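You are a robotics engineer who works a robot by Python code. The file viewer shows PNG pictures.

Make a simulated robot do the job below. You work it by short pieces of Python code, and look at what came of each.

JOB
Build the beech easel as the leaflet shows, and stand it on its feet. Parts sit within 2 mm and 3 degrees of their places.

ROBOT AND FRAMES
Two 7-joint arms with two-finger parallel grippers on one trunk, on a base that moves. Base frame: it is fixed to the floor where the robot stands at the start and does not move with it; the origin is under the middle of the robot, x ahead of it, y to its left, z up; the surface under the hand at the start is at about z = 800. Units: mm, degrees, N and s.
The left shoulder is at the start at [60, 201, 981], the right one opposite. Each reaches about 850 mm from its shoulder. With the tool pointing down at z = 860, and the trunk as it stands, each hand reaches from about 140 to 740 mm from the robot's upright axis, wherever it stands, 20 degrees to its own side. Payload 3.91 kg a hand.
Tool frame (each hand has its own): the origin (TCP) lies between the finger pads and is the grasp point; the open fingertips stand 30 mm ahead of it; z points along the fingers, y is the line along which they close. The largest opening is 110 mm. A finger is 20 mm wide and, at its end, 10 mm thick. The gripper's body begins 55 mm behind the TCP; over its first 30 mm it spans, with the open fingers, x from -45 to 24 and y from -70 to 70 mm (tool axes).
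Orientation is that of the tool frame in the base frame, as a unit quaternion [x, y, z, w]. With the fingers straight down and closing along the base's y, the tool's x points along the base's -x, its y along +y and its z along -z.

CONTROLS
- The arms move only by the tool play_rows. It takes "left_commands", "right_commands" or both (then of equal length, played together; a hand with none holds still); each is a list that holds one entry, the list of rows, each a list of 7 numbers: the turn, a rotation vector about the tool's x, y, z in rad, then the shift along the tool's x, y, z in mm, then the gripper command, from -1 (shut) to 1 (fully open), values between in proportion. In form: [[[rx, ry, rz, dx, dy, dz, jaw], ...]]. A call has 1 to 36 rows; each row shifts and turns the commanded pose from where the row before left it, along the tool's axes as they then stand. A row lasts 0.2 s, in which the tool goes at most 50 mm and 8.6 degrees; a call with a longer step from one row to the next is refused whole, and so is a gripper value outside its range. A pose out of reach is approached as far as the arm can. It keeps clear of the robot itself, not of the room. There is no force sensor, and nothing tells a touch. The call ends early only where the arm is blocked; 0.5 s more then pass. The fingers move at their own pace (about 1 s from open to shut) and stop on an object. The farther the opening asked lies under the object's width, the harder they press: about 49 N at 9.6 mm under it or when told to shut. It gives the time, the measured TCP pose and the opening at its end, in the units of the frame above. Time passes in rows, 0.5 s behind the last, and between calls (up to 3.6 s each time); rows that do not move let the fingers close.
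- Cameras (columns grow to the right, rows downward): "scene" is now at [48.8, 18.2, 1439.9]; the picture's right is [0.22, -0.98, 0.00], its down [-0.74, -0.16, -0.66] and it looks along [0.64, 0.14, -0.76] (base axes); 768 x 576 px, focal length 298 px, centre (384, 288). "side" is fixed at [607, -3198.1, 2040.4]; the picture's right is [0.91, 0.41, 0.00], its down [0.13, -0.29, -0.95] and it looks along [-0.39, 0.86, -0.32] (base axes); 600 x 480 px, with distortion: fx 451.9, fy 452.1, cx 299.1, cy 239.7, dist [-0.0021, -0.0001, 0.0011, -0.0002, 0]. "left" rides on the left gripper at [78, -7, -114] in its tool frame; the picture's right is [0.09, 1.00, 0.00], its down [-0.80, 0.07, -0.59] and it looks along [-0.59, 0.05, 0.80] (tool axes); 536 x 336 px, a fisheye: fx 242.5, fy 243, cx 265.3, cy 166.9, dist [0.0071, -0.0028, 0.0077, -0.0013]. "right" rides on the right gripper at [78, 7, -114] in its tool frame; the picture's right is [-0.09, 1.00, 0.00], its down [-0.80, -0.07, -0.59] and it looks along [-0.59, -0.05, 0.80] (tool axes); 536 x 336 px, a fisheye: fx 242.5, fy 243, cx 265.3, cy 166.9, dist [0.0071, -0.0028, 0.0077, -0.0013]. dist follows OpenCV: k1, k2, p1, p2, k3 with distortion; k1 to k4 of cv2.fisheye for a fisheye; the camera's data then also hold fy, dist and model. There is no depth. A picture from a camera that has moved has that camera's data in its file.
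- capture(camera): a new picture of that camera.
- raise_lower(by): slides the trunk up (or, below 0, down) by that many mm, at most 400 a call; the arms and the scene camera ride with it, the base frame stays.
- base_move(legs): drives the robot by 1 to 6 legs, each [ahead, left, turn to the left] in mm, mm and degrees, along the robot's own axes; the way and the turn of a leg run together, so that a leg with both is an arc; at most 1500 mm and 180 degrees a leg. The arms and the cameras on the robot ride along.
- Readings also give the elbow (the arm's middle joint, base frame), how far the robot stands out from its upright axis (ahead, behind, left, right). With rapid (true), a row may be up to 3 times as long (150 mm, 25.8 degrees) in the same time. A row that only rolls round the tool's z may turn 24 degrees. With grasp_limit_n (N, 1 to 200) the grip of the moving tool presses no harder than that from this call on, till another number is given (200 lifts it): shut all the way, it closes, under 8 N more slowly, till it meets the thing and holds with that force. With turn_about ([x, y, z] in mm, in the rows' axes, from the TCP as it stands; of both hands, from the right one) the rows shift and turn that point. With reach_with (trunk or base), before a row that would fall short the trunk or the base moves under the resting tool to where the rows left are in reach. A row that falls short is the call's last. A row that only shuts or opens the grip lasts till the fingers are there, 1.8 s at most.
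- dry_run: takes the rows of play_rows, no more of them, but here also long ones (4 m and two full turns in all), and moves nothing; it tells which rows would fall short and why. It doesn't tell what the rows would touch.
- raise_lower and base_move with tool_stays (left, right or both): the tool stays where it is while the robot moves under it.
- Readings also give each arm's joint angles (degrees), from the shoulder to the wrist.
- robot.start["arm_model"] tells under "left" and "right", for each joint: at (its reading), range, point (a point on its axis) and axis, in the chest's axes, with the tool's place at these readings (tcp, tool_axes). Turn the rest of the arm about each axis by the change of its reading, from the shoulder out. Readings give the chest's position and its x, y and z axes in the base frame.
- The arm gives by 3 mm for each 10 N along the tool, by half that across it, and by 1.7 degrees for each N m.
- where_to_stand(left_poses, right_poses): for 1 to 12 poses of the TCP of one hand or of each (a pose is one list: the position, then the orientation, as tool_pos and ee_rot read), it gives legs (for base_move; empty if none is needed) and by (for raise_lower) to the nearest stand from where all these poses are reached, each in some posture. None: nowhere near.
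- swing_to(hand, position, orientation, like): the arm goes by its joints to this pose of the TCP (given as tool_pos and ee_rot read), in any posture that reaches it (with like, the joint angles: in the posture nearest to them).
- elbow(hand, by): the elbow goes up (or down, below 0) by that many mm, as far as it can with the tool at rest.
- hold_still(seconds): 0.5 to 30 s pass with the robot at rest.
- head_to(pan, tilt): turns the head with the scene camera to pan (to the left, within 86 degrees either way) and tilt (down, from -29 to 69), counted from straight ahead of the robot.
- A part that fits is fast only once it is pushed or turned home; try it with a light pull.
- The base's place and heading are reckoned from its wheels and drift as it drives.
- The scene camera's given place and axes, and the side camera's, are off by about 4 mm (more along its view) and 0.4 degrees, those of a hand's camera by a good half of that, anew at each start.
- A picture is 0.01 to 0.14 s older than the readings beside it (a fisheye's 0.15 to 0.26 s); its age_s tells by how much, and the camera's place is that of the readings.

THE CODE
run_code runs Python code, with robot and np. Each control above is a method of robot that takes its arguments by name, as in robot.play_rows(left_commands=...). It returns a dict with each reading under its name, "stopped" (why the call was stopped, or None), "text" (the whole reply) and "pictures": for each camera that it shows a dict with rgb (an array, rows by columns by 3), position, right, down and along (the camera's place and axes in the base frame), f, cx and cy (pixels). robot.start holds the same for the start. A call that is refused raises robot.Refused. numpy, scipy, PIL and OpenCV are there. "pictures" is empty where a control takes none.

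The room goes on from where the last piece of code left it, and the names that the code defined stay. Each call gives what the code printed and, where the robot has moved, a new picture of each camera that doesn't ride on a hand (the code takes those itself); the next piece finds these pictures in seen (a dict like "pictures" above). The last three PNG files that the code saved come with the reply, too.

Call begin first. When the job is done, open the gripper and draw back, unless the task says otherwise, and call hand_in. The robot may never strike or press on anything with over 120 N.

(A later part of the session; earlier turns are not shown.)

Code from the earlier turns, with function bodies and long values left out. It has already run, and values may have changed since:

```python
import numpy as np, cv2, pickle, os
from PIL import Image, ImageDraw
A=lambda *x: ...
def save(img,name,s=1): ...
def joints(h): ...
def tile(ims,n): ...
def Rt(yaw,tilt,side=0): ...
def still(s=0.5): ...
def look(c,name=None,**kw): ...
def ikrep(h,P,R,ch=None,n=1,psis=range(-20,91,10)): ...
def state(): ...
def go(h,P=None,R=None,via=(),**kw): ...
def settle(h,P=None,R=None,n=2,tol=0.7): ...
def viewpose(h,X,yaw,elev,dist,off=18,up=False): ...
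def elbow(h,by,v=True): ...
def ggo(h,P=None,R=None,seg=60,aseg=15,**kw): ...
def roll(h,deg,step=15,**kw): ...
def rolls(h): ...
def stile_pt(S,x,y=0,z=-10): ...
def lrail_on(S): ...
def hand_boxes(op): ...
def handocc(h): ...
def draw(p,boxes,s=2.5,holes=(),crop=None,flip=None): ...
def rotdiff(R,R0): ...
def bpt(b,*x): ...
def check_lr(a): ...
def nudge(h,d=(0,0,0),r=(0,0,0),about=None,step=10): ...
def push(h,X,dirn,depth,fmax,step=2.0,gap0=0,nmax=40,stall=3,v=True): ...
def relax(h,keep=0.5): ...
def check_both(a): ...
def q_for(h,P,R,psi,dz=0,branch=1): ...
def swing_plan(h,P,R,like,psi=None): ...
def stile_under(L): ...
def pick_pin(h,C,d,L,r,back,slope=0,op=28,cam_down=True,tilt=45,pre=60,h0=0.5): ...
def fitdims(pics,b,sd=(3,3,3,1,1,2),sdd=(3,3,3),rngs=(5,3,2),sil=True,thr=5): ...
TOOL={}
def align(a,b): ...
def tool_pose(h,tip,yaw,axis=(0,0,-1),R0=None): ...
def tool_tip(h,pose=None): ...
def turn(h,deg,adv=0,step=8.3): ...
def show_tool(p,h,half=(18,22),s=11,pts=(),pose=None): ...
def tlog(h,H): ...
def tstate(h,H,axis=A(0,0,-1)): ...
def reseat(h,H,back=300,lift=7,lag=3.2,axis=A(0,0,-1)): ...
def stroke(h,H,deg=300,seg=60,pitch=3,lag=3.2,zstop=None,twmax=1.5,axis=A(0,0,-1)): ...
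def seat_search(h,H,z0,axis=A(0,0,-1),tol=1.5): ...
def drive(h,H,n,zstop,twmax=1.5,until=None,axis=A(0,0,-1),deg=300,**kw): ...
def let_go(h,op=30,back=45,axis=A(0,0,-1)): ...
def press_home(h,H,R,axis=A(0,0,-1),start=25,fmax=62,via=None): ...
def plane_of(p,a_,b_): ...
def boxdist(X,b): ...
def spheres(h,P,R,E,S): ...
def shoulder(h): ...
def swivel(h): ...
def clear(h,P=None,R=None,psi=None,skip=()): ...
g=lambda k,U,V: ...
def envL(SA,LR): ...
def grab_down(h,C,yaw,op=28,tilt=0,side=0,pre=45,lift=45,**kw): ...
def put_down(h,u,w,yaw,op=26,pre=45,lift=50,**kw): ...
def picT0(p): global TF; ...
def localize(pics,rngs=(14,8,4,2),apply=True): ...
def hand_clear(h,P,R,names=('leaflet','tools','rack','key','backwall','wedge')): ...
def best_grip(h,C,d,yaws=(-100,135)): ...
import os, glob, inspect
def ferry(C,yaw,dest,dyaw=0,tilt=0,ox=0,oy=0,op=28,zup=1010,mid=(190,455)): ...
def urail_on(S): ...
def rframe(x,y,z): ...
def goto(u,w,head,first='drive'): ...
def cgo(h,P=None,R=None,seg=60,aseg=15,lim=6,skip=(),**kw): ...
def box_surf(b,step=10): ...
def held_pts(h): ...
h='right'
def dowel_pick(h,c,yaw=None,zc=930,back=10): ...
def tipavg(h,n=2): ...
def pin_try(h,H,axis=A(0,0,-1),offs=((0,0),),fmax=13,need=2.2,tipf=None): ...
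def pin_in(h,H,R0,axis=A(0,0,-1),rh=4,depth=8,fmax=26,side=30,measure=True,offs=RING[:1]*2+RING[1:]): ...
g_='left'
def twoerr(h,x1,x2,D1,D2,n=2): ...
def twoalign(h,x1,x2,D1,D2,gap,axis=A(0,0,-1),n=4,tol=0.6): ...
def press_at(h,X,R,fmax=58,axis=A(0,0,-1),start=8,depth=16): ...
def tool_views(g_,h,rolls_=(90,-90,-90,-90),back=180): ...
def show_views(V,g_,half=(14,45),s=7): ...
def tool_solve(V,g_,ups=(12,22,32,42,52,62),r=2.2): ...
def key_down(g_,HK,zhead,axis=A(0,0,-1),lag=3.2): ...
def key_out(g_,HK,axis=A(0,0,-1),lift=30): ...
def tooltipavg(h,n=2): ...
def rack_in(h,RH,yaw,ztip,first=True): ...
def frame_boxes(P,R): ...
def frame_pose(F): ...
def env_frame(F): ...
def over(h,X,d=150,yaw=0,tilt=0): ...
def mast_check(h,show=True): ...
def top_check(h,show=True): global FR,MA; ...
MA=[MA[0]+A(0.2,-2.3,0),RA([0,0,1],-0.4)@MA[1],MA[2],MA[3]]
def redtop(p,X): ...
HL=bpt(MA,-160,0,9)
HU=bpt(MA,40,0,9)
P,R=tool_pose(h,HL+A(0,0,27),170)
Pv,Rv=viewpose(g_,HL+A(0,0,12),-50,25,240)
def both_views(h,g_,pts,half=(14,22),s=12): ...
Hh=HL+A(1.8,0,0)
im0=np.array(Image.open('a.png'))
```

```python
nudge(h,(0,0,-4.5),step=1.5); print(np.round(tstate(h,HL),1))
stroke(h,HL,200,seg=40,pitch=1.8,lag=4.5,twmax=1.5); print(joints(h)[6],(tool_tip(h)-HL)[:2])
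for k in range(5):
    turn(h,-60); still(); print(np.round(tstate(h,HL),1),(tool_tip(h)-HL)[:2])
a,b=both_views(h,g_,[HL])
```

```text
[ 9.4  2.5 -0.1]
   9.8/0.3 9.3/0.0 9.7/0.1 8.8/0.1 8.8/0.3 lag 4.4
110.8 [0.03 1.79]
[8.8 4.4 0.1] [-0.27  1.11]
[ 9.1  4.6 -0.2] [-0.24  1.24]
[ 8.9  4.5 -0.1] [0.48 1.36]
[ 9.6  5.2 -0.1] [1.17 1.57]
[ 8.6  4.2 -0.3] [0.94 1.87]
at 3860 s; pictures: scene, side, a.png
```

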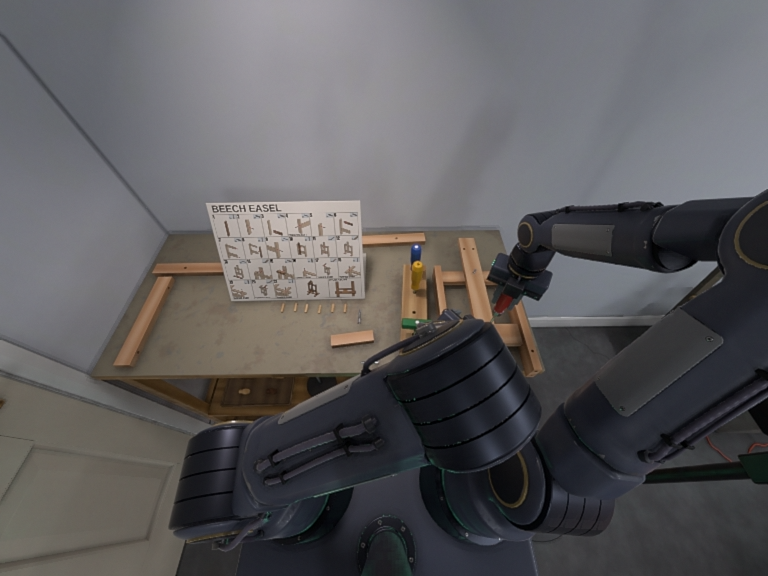

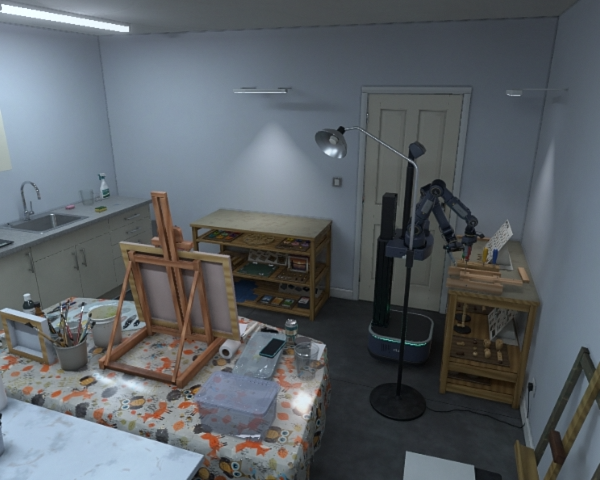

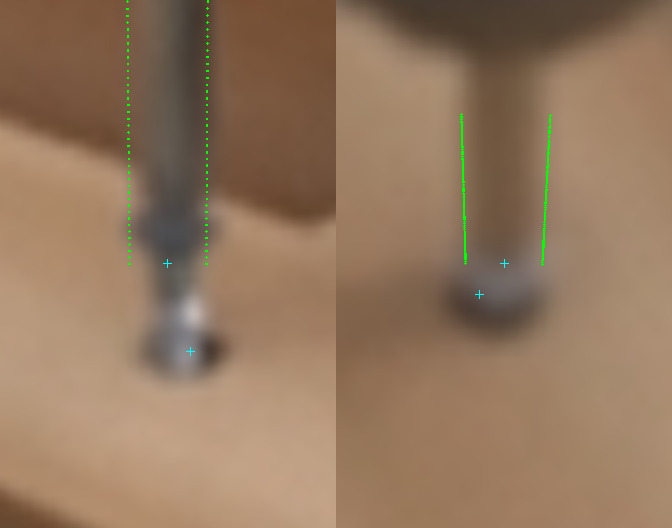

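```python
def ratchet(h,H,n,until,zstop=None,twmax=1.0,lag=5,pitch=1.8,deg=290,axis=A(0,0,-1)):
    for k in range(n):
        t=tooltipavg(h)-H; lat=t-axis*(t@axis)
        if np.linalg.norm(lat)>0.9: nudge(h,-lat*.6)
        d,tq=stroke(h,H,deg,seg=58,pitch=pitch,lag=lag,zstop=zstop,twmax=twmax,axis=axis)
        if tq: return d
        z=tstate(h,H,axis)[0]; turn(h,-d)
        if until is not None and z<until: return None
open('h26.py','a').write(inspect.getsource(ratchet)+inspect.getsource(both_views))
HLp=A(97.6,160.9,856)
print(ratchet(h,HLp,7,until=1.2)); a,b=both_views(h,g_,[HL]); state()
```

```text
8.2/0.1 8.8/0.2 7.7/0.3 7.6/0.2 8.0/0.1 lag 5.6
   6.9/0.1 6.7/0.3 6.7/0.3 6.5/0.0 6.6/0.4 lag 5.6
   5.1/0.2 5.0/0.2 5.7/0.3 5.6/0.2 4.6/0.1 lag 4.8
   4.8/0.4 4.3/0.5 3.4/0.2 3.3/0.2 3.8/0.3 lag 5.6
   3.5/0.6 3.1/0.6 2.3/0.3 1.6/0.3 2.3/0.5 lag 5.6
   0.3/0.6 1.0/0.5 1.2/0.4 1.2/0.3 0.1/0.4 lag 4.6
None
left [ 52.13 229.01 948.6 ] z [ 0.47 -0.56 -0.68] x [-0.44  0.52 -0.73] op 105.6 q [  99.1  -71.1  144.6  111.9  157.2   28.3 -136.7] el [-205.72  378.75 1356.1 ]
right [  96.49  159.07 1013.4 ] z [ 0.02  0.01 -1.  ] x [ 0.86 -0.5   0.01] op 27.0 q [   8.5   21.7    1.5  111.9  -28.2   46.4 -137.5] el [-132.66  109.89 1433.4 ]
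robot [-316.41  436.15    0.18] chest z 1141.7999999999997 t 3984.1
at 3984 s; pictures: scene, side, a.png
```

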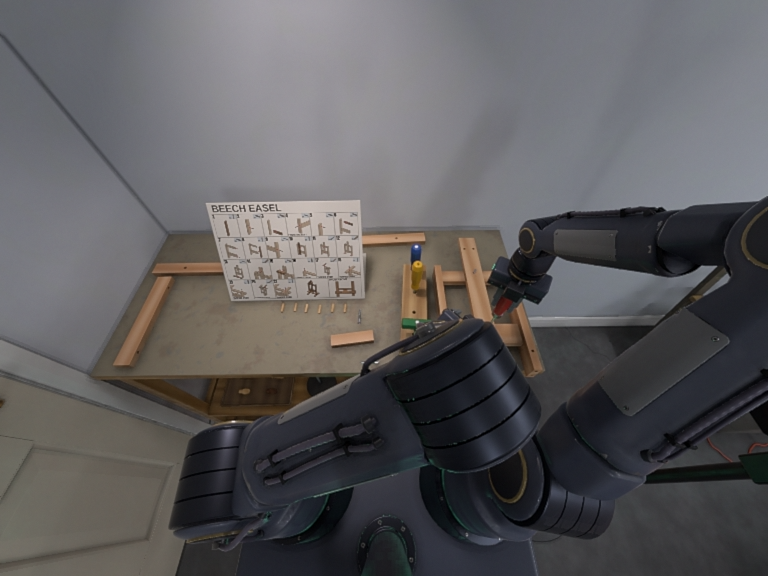

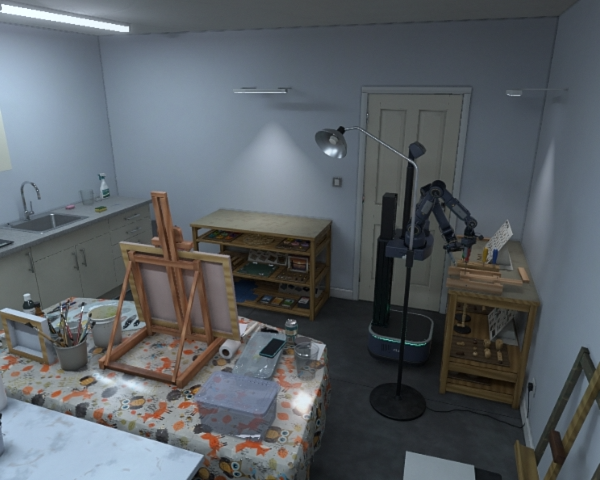

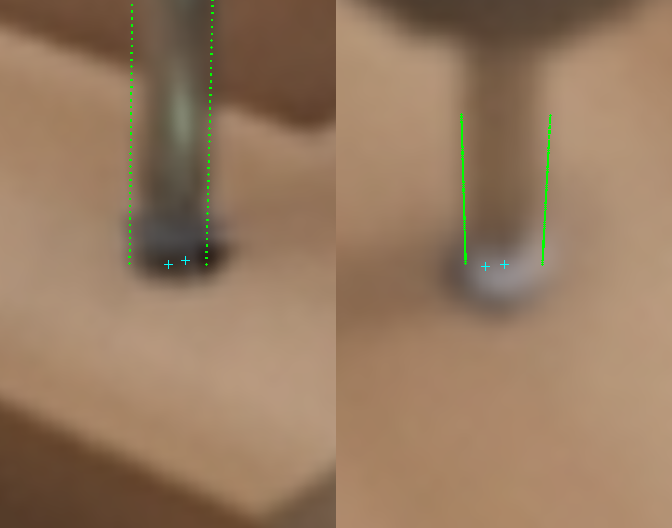

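```python
key_out(h,HLp,lift=40); HUp=A(297.6,160.8,856)
P,R=tool_pose(h,HU+A(0,0,26),150); cgo(h,P+A(0,0,20),R,seg=80); go(h,P,R,step=10); elbow(h,30); settle(h,n=1)
Pv,Rv=viewpose(g_,HU+A(0,0,12),-22,25,250); print(Pv,hand_clear(g_,Pv,Rv)); cgo(g_,A(60,230,1000),Rv); cgo(g_,Pv,Rv); elbow(g_,40); settle(g_,n=1)
a,b=both_views(h,g_,[HU,HU+A(0,0,13.5)]); print(tooltipavg(h)-HU); state()
```

```text
free (48.112952022958325, 0.1783005869333465, 0.009744056784671806)
right elbow [   0.09  150.7  1346.9 ]
[215.8  202.81 951.18] 46.03031974740463
Traceback (most recent call last):
  File "code209", line 3, in <module>
    Pv,Rv=viewpose(g_,HU+A(0,0,12),-22,25,250); print(Pv,hand_clear(g_,Pv,Rv)); cgo(g_,A(60,230,1000),Rv); cgo(g_,Pv,Rv); elbow(g_,40); settle(g_,n=1)
                                                                                ~~~^^^^^^^^^^^^^^^^^^^^^^
  File "code137", line 8, in cgo
    if not ok: raise RuntimeError('not in reach: '+t)
               ^^^^^^^^^^^^^^^^^^^^^^^^^^^^^^^^^^^^^^
RuntimeError: not in reach: left hand would fall short: row 2 (row 2: the arm would meet the robot's body; short by 17.0 mm and 9.0 degrees; another posture of the arm reaches the last pose; with reach_with the robot looks for a place from which the rows are in reach)
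at 3993 s; pictures: scene, side
```

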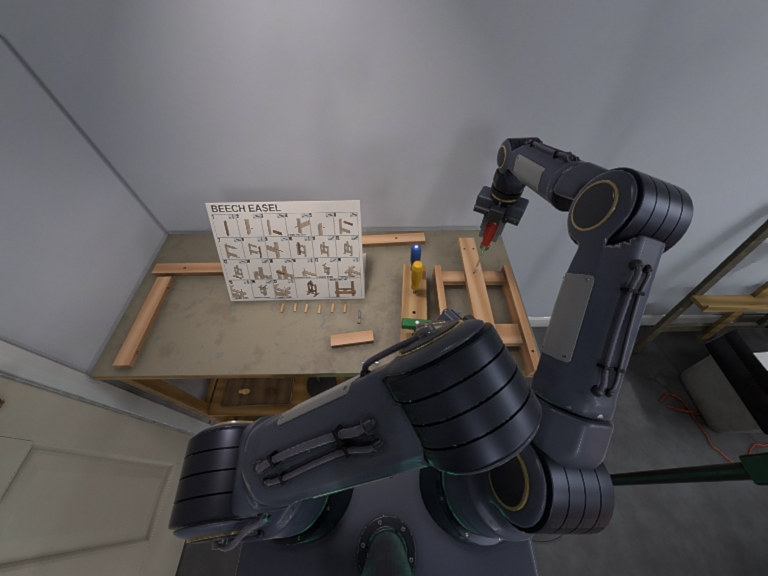

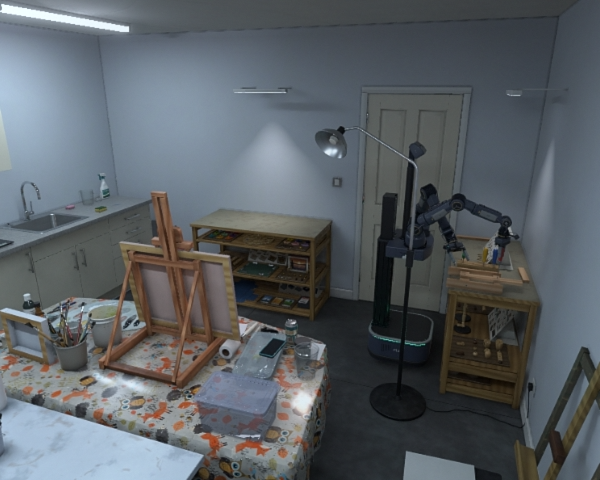

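```python
cgo(g_,A(150,200,1000),Rt(-40,40)); cgo(g_,Pv,Rv); elbow(g_,40); settle(g_,n=1)
a,b=both_views(h,g_,[HU,HU+A(0,0,13.5)]); print(tooltipavg(h)-HU); state()
```

```text
left elbow [-131.83  369.26 1302.9 ]
[ 1.63 -1.03 25.69]
left [216.57 202.05 950.4 ] z [ 0.68 -0.28 -0.68] x [-0.63  0.25 -0.73] op 105.6 q [112.2 -80.1 144.4  78.5 -47.6   4.1  84.5] el [-131.83  369.26 1302.9 ]
right [ 297.79  159.41 1039.8 ] z [ 0.01 -0.01 -1.  ] x [ 0.86 -0.5   0.01] op 27.0 q [   1.6   48.9   -3.4   59.8  -19.1   70.4 -147.4] el [   2.75  154.11 1349.8 ]
robot [-316.41  436.15    0.18] chest z 1141.5999999999997 t 4002.2
at 4002 s; pictures: scene, side, a.png
```

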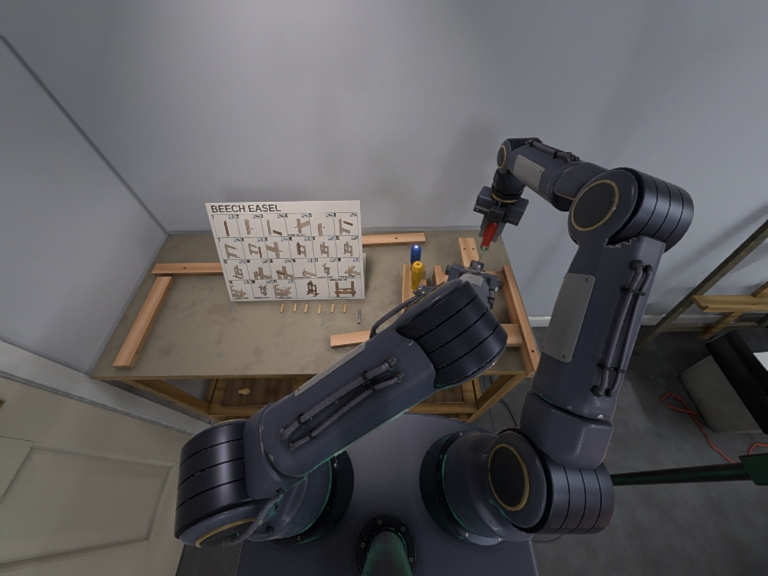

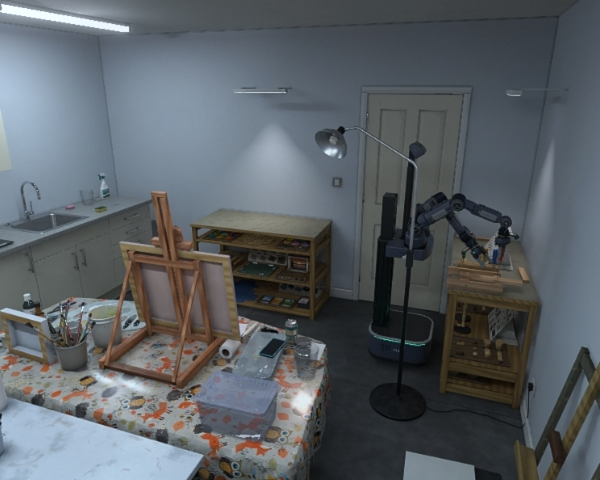

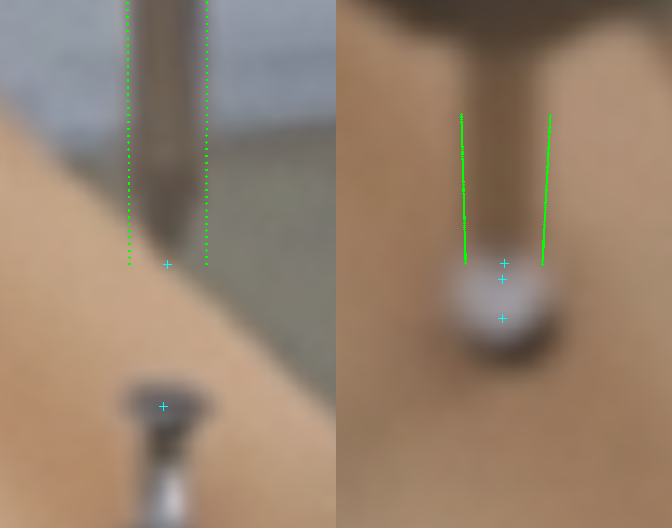

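```python
Hh=HU+A(1.2,-0.8,0)
key_down(h,Hh,13.5,lag=2.0)
for k in range(4):
    turn(h,25,adv=.5); still(); print(np.round(tstate(h,HU),1),(tool_tip(h)-HU)[:2])
nudge(h,(-.5,.5,-2.5),step=1.5); stroke(h,HU,190,seg=48,pitch=1.8,lag=4.5,twmax=1.0); turn(h,-290); print(np.round(tstate(h,HU),1)); a,b=both_views(h,g_,[HU])
```

```text
lat [-1.55  0.1   0.  ] gap 2.9
(12.091599161826707, 0.6844089596761478, -0.020035243793955798)
[10.9 -0.   0.3] [ 1.09 -0.86]
[11.5  1.1  0.3] [1.28 0.56]
[12.3  2.4  0.2] [ 0.63 -0.03]
[12.3  2.9  0.1] [0.52 0.8 ]
   8.9/0.2 9.0/0.2 9.6/0.1 10.0/0.1 lag 5.2
[ 9.   4.2 -0. ]
at 4034 s; pictures: scene, side, a.png
```

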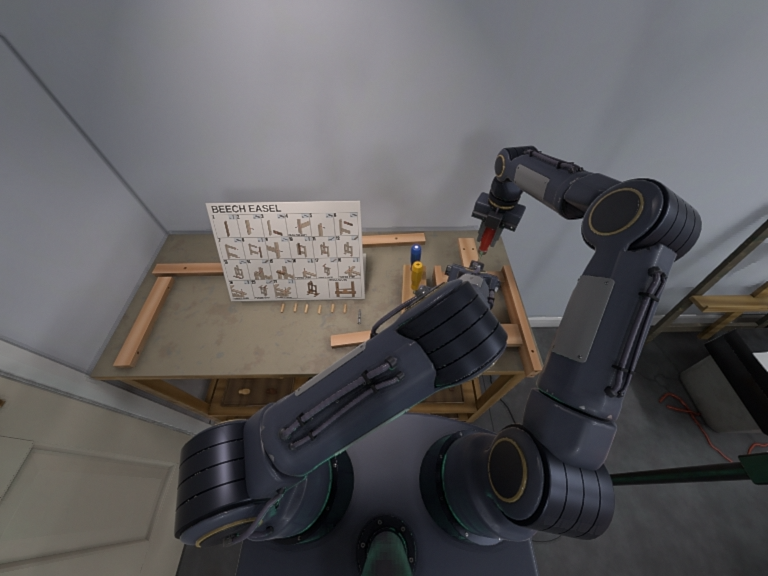

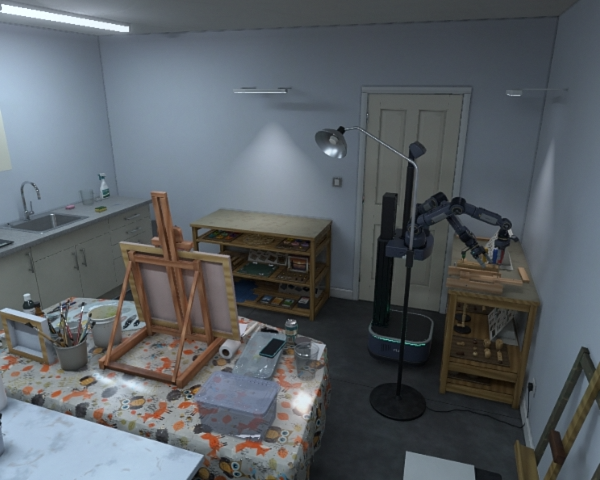

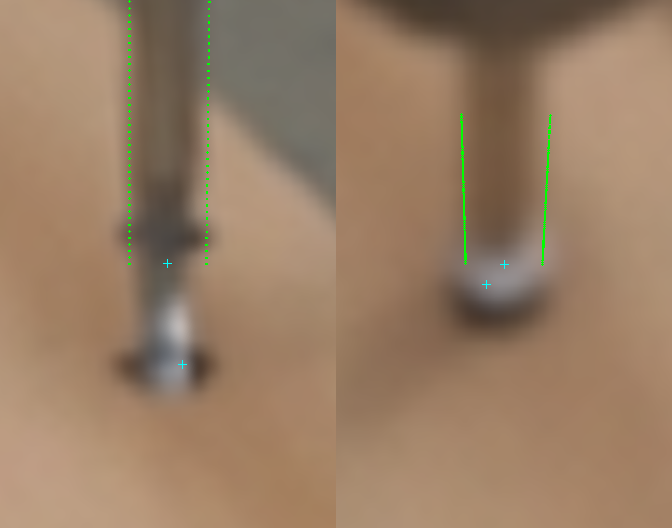

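```python
print(ratchet(h,HUp,7,until=0.3,twmax=1.0)); a,b=both_views(h,g_,[HU]); im0=np.array(Image.open('a.png'))
print(ratchet(h,HUp,3,until=None,zstop=-2.0,twmax=0.95,lag=7)); a,b=both_views(h,g_,[HU]); save(tile([im0,np.array(Image.open('a.png'))],2),'a.png'); print(tstate(h,HUp),joints(h)[6])
```

```text
9.2/0.4 9.2/0.5 8.0/0.2 7.8/0.1 8.1/0.3 lag 5.4
   8.0/0.3 6.7/0.5 6.7/0.2 6.2/0.4 6.8/0.2 lag 5.7
   6.6/0.4 6.1/0.3 5.9/0.3 5.5/0.3 4.9/0.3 lag 4.6
   4.6/0.4 4.3/0.5 4.6/0.5 4.1/0.6 3.5/0.3 lag 4.7
   3.6/0.5 2.8/0.4 5.3/-0.0 3.3/0.4 2.4/0.4 lag 4.6
   1.8/0.9 2.0/0.5 2.0/0.7 1.4/0.4 1.7/0.5 lag 5.6
   3.0/0.0 0.6/0.1 3.0/0.2 0.8/-0.0 -0.7/0.4 lag 3.7
None
   -0.3/0.5 -0.0/0.7 -0.2/1.1 TORQUE after 88
88
(-0.21454789009214892, 6.487484403610324, 1.0506933882090397) -61.4
at 4187 s; pictures: scene, side, a.png
```

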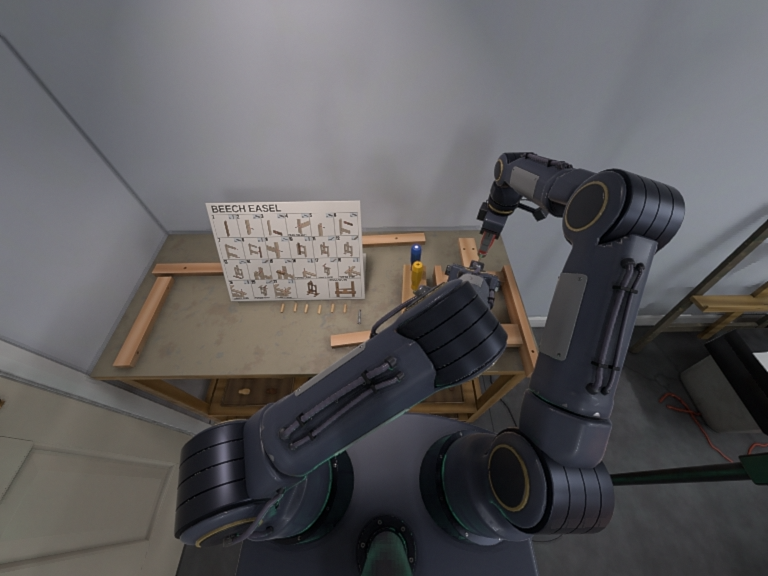

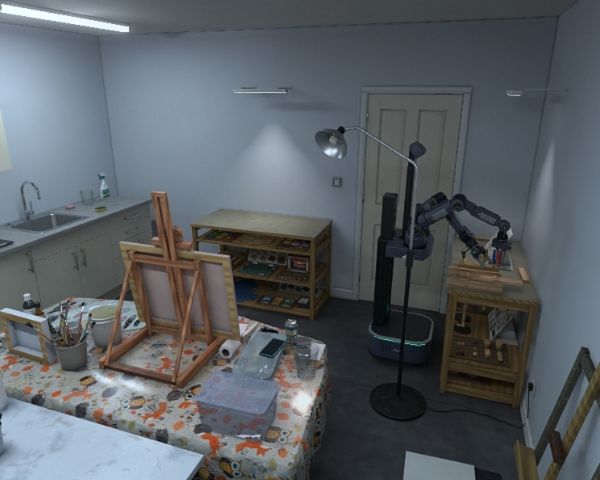

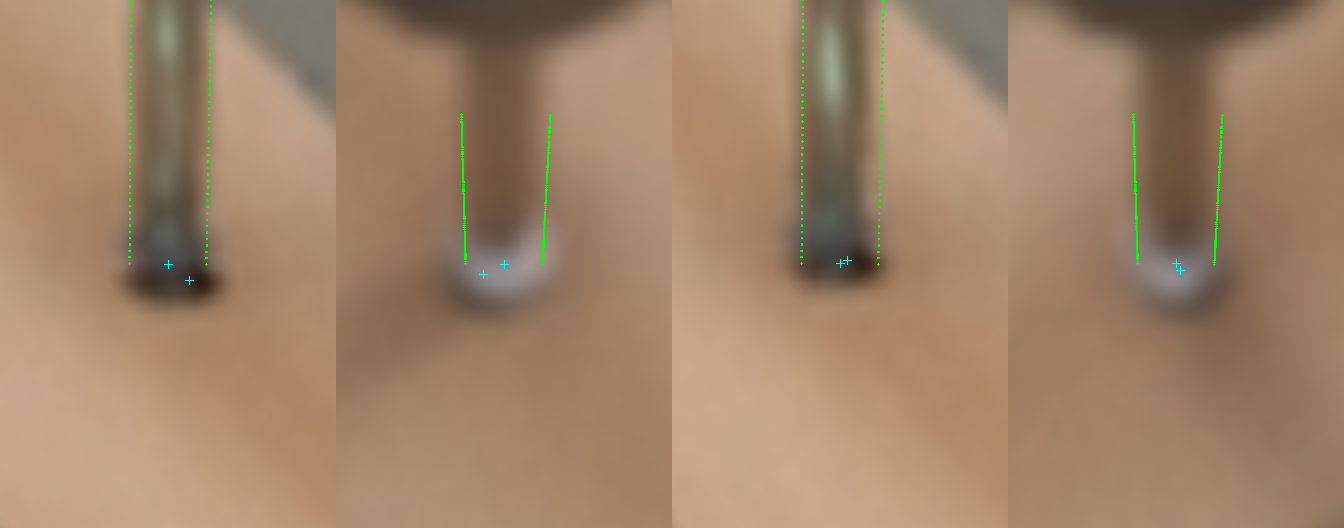

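```python
def fine(h,H,deg,lag=11,twmax=1.4,zmin=-4.5,seg=20,pitch=1.8,axis=A(0,0,-1)):
    log=[]; done=0; z,l,tw=tstate(h,H,axis)
    while l<lag-1.5: nudge(h,axis*2,step=2); z,l,tw=tstate(h,H,axis)
    while done<deg-1e-6:
        s=min(seg,deg-done); turn(h,s,adv=pitch*s/360+float(np.clip((lag-l)*0.3,-.4,.4))); done+=s
        z,l,tw=np.mean([(still(),tstate(h,H,axis))[1] for i in range(2)],0); log.append('%.1f/%.1f'%(z,tw))
        if tw>twmax or z<zmin: print('  ',' '.join(log),'STOP after',done); return done,True
    print('  ',' '.join(log),'lag %.1f'%l); return done,False
open('h26.py','a').write(inspect.getsource(fine))
d,tq=fine(h,HUp,200,seg=25); print(joints(h)[6]); a,b=both_views(h,g_,[HU])
```

```text
0.2/0.6 0.4/0.8 -0.6/0.8 -0.6/0.9 -0.8/0.7 -0.8/0.9 -0.7/0.8 -1.1/0.5 lag 10.8
117.5
at 4207 s; pictures: scene, side, a.png
```

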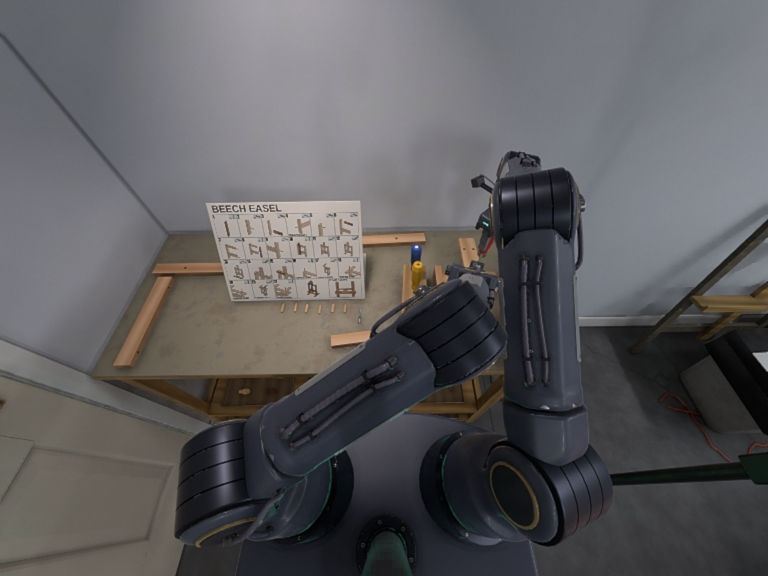

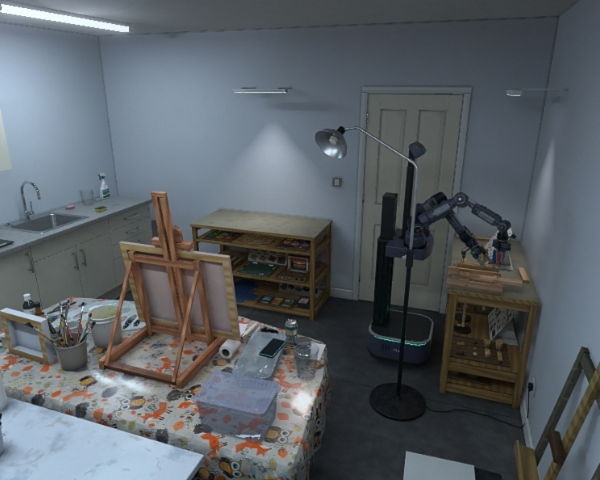

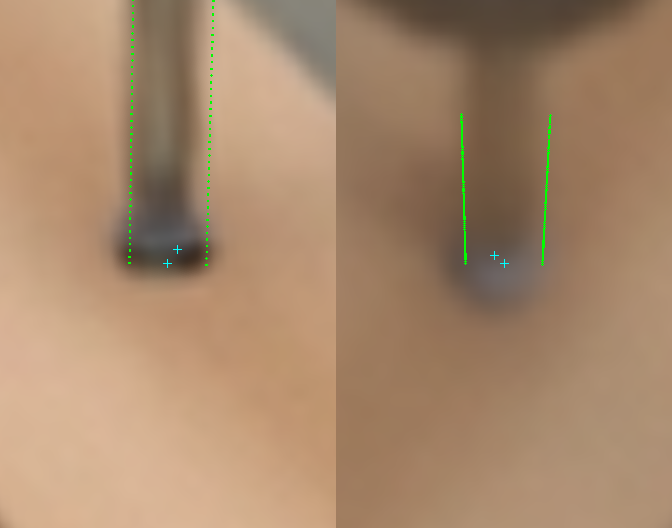

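```python
import time, inspect
print(h,g_,tstate(h,HUp))
turn(h,-290); print(tstate(h,HUp))
print(fine(h,HUp,290))
a,b=both_views(h,g_,[HU])
```

```text
right left (-1.114762915040501, 10.80043553937469, 0.5455212793856308)
(-1.7444097219356536, 10.18372889306022, 0.23336169634750176)
   -1.5/0.9 -1.2/1.1 -2.5/0.9 -1.5/0.9 -2.6/0.7 -2.2/0.7 -2.4/0.7 -1.9/0.7 -2.0/0.9 -2.5/0.7 -2.2/0.7 -2.3/0.9 -3.2/0.7 -2.6/0.9 -3.7/1.1 lag 10.1
(290, False)
at 4245 s; pictures: scene, side, a.png
```

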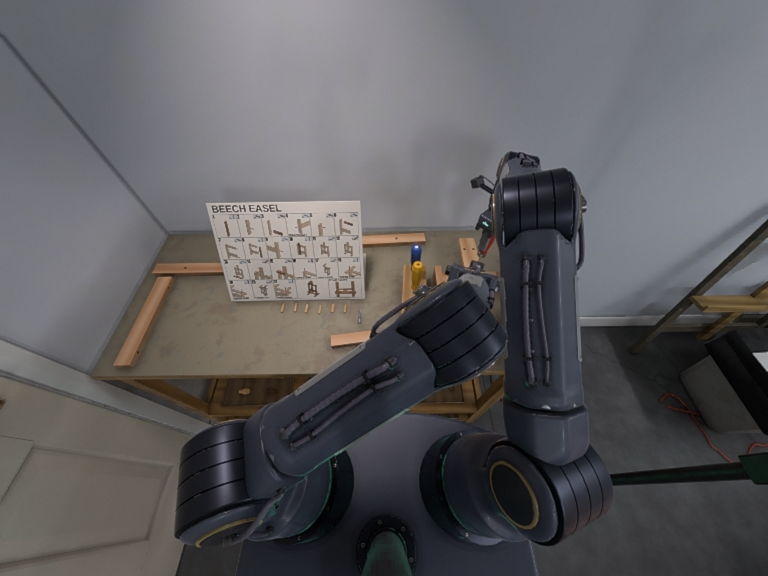

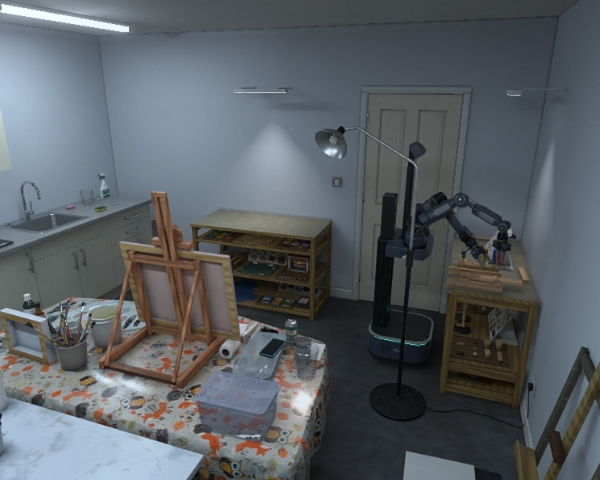

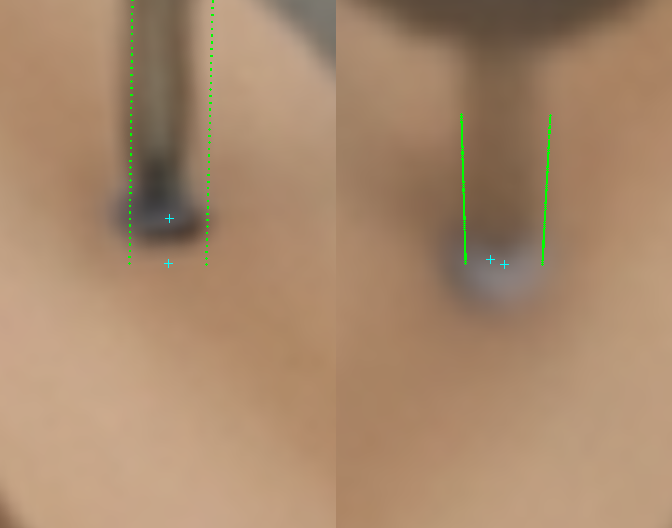

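```python
turn(h,-290); print(tstate(h,HUp))
print(fine(h,HUp,290,seg=15,zmin=-5.2))
a,b=both_views(h,g_,[HU])
```

```text
(-2.8667923072415533, 10.901213542218443, -0.02776725821750896)
   -2.8/0.8 -3.0/1.0 -3.6/0.9 -3.3/0.8 -3.1/0.9 -3.3/0.8 -3.8/0.9 -3.2/0.9 -3.9/0.7 -4.0/1.2 -4.1/1.1 -5.0/0.9 -4.7/1.1 -4.9/1.0 -4.6/1.2 -5.0/0.9 -4.6/0.9 -4.5/1.0 -5.2/0.9 -5.1/0.9 lag 10.8
(290, False)
at 4289 s; pictures: scene, side, a.png
```

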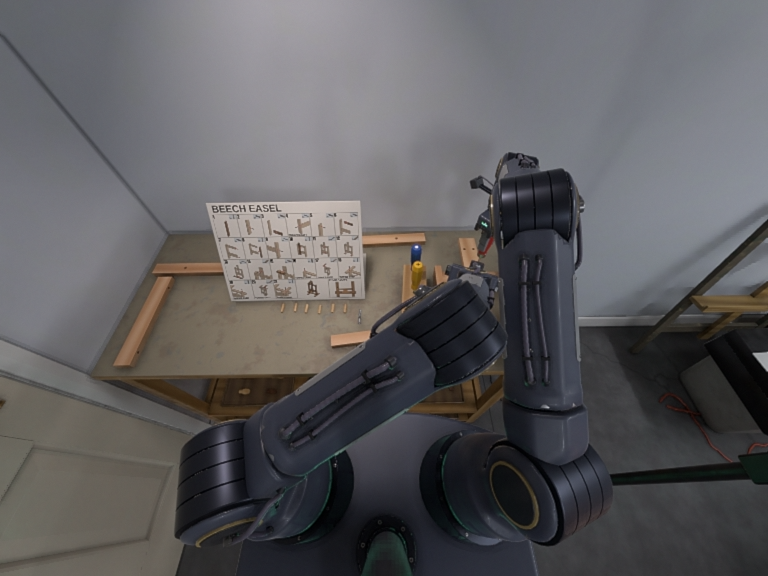

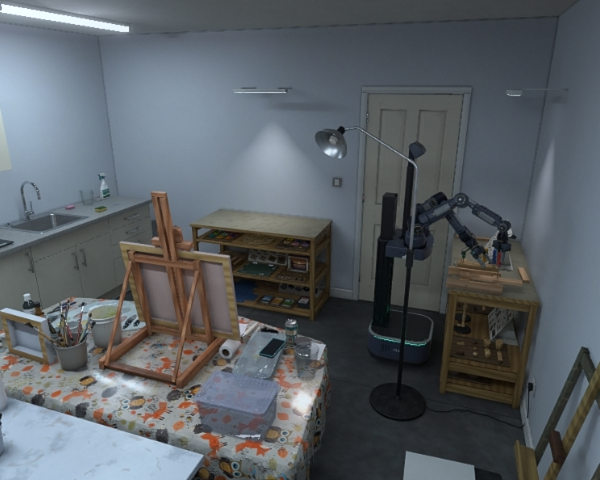

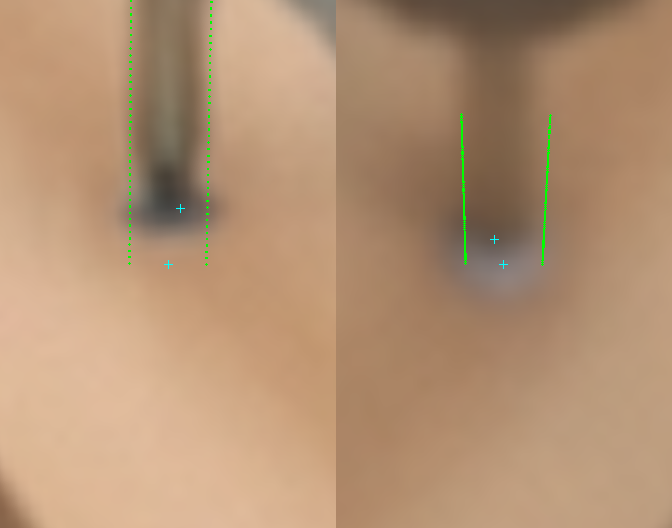

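```python
turn(h,-290); print(tstate(h,HUp))
print(fine(h,HUp,200,seg=12,zmin=-6.8,twmax=1.45))
a,b=both_views(h,g_,[HU])
```

```text
(-4.91532728002926, 11.02161747719947, 0.38985298846988614)
   -4.6/1.2 -5.0/1.8 STOP after 24
(24, True)
at 4301 s; pictures: scene, side, a.png
```

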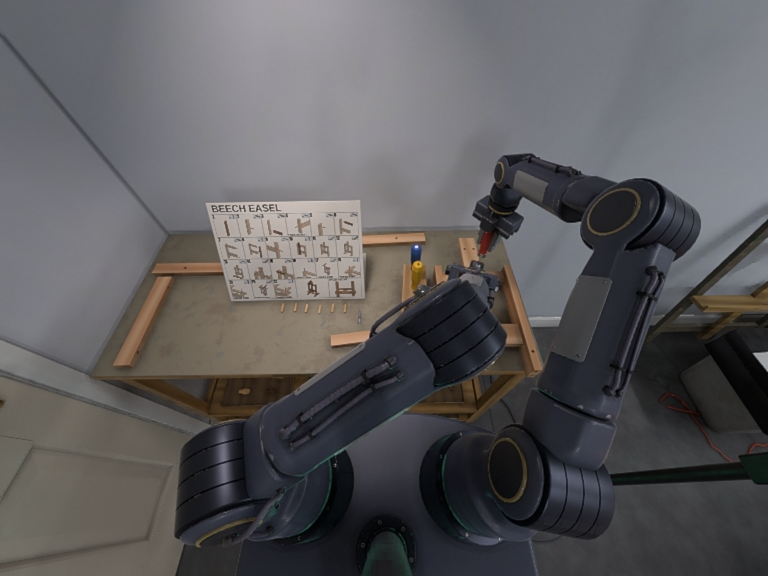

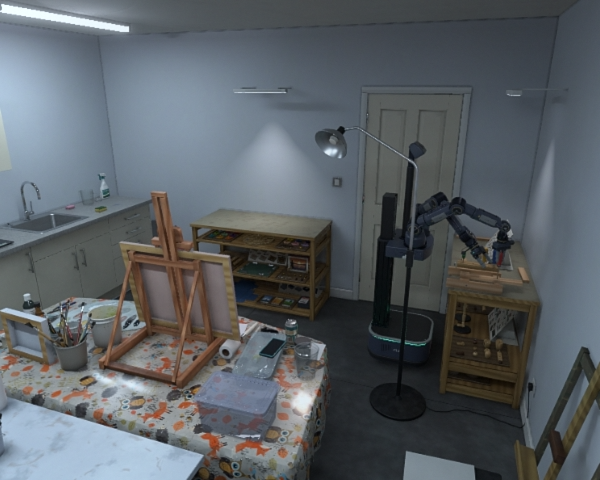

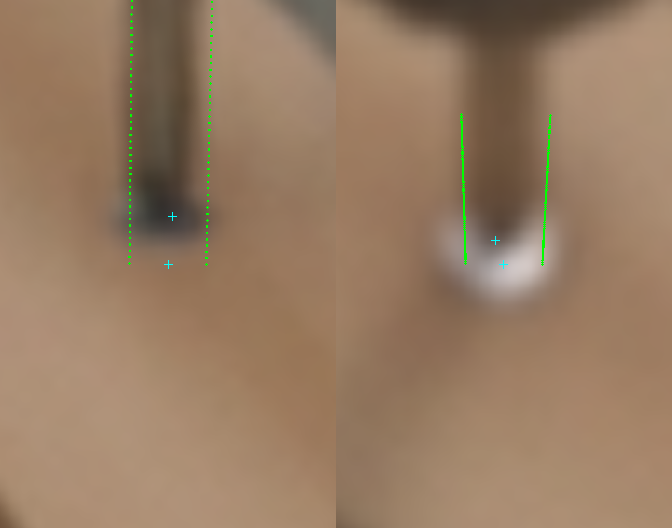

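```python
def tavg(h,H,n=3,axis=A(0,0,-1)): return np.mean([(still(),tstate(h,H,axis))[1] for i in range(n)],0)
print(tavg(h,HUp))
turn(h,3); print(tavg(h,HUp))
```

```text
[-4.99 10.95  1.75]
[-4.73 11.21  1.73]
at 4305 s; pictures: scene, side
```

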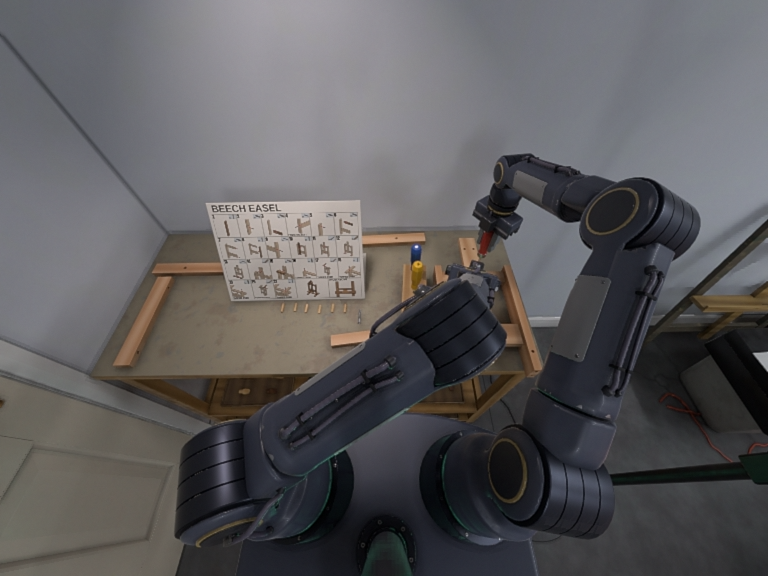

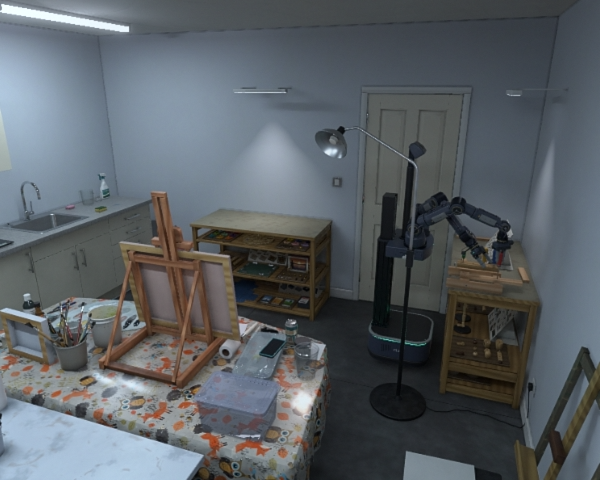

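```python
for i in range(4):
    turn(h,6); print(tavg(h,HUp,2))
a,b=both_views(h,g_,[HU])
```

```text
[-5.4  10.54  1.95]
[-4.78 11.16  1.73]
[-4.67 11.28  1.84]
[-4.76 11.18  1.59]
at 4312 s; pictures: scene, side, a.png
```

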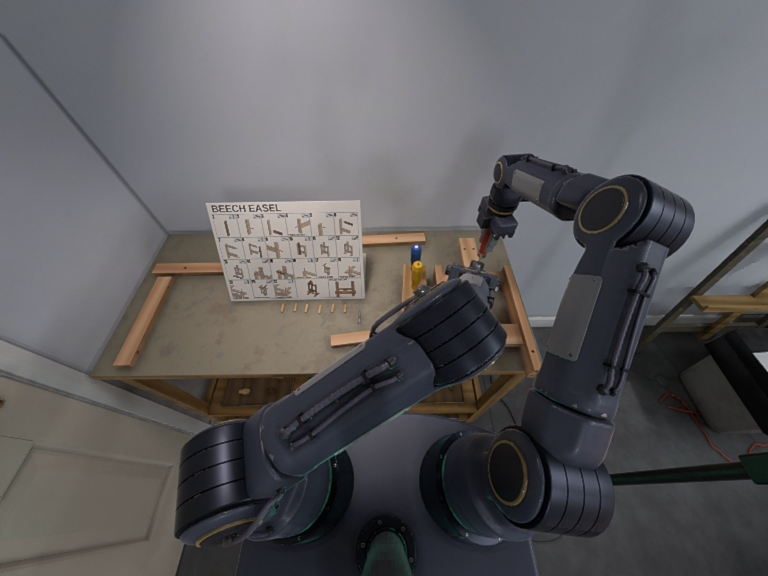

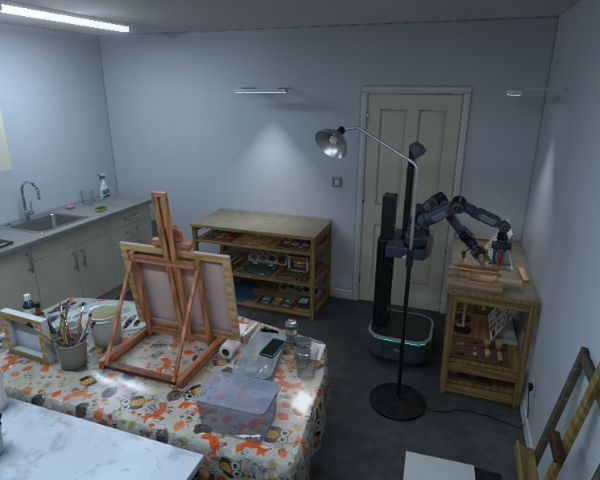

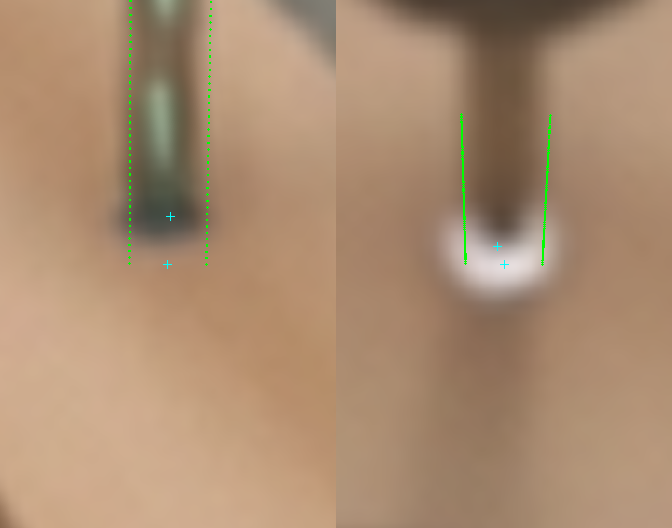

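```python
key_out(h,HUp)
print(state())
import os; print(sorted(os.listdir('/workdir/runs/start0'))[:80]); print(os.getcwd())
```

```text
free (35.005432389769, 1.8156847417403696, 0.7440113212742245)
left [216.57 202.05 950.5 ] z [ 0.68 -0.28 -0.68] x [-0.63  0.26 -0.73] op 105.6 q [112.3 -80.1 144.4  78.5 -47.6   4.1  84.5] el [-128.77  368.63 1303.9 ]
right [ 293.36  159.14 1049.3 ] z [-0.   -0.01 -1.  ] x [ 0.23 -0.97  0.01] op 27.0 q [  4.8  48.    3.4  59.6 -24.1  72.9 -98.6] el [  -7.32  136.32 1348.4 ]
robot [-316.41  436.15    0.18] chest z 1142.4999999999998 t 4316.2
None
['.link', '.mark', '.new', '.shown', 'SC.pkl', 'a.png', 'all_a.txt', 'all_b.txt', 'all_c.txt', 'all_d.txt', 'b.png', 'c.png', 'h1.py', 'h10.py', 'h11.py', 'h12.py', 'h13.py', 'h14.py', 'h15.py', 'h16.py', 'h17.py', 'h18.py', 'h19.py', 'h19b.py', 'h2.py', 'h20.py', 'h21.py', 'h22.py', 'h23.py', 'h24.py', 'h25.py', 'h26.py', 'h3.py', 'h4.py', 'h5.py', 'h6.py', 'h7.py', 'h8.py', 'h9.py', 'left.png', 'now.json', 'pics', 'pin.png', 'printed.txt', 'right.png', 's.png']
/workdir/runs/start0
at 4316 s; pictures: scene, side
```

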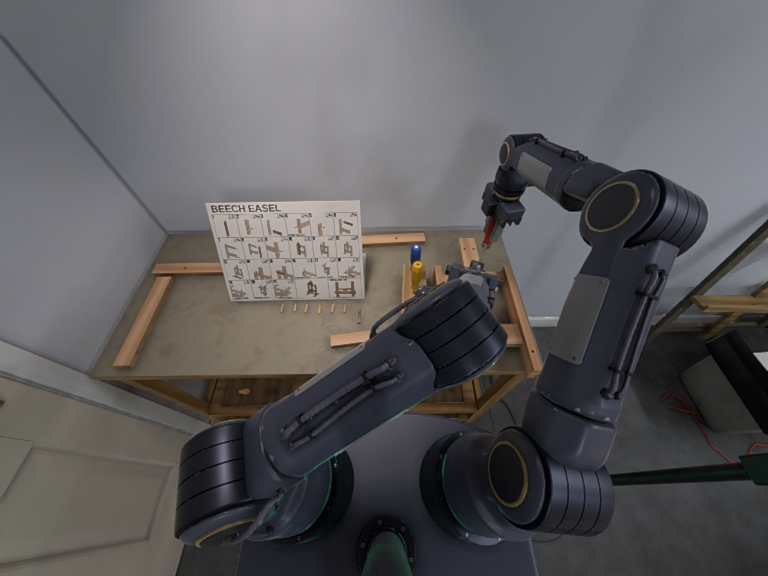

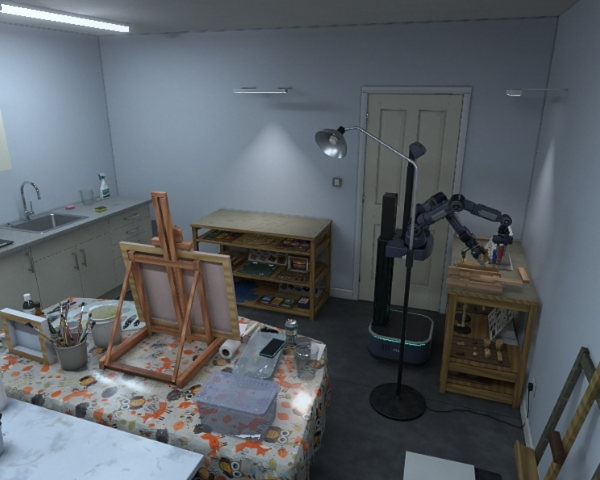

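```python
import ast,glob,re
files=sorted(glob.glob('h*.py'),key=lambda s:(int(re.findall(r'\d+',s)[0]),s))
defs={}; order=[]
for fn in files:
    src=open(fn).read(); t=ast.parse(src)
    for n in t.body:
        if isinstance(n,ast.FunctionDef):
            if n.name in defs: order.remove(n.name)
            defs[n.name]=(fn,ast.get_source_segment(src,n)); order.append(n.name)
        elif isinstance(n,ast.Assign):
            k='='+ast.get_source_segment(src,n.targets[0])
            if k in defs: order.remove(k)
            defs[k]=(fn,ast.get_source_segment(src,n)); order.append(k)
txt=[defs[k][1] for k in order]
chunks=['']
for t in txt:
    if len(chunks[-1])+len(t)>14000: chunks.append('')
    chunks[-1]+=t+'\n'
for i,c in enumerate(chunks): open('lib_%d.txt'%i,'w').write(c)
print([len(c) for c in chunks])
import types
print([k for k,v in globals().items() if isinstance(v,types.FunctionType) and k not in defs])
```

```text
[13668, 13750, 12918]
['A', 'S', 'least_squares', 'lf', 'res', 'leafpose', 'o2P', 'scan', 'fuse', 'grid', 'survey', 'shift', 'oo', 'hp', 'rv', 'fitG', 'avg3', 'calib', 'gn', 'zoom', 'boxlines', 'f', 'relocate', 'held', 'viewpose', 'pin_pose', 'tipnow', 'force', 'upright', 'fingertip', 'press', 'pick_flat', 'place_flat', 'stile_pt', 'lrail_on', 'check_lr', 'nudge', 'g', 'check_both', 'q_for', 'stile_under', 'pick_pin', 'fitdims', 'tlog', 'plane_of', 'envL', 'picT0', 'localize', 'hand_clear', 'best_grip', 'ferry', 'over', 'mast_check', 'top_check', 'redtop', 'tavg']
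at 4316 s; pictures: none, as the robot has not moved
```

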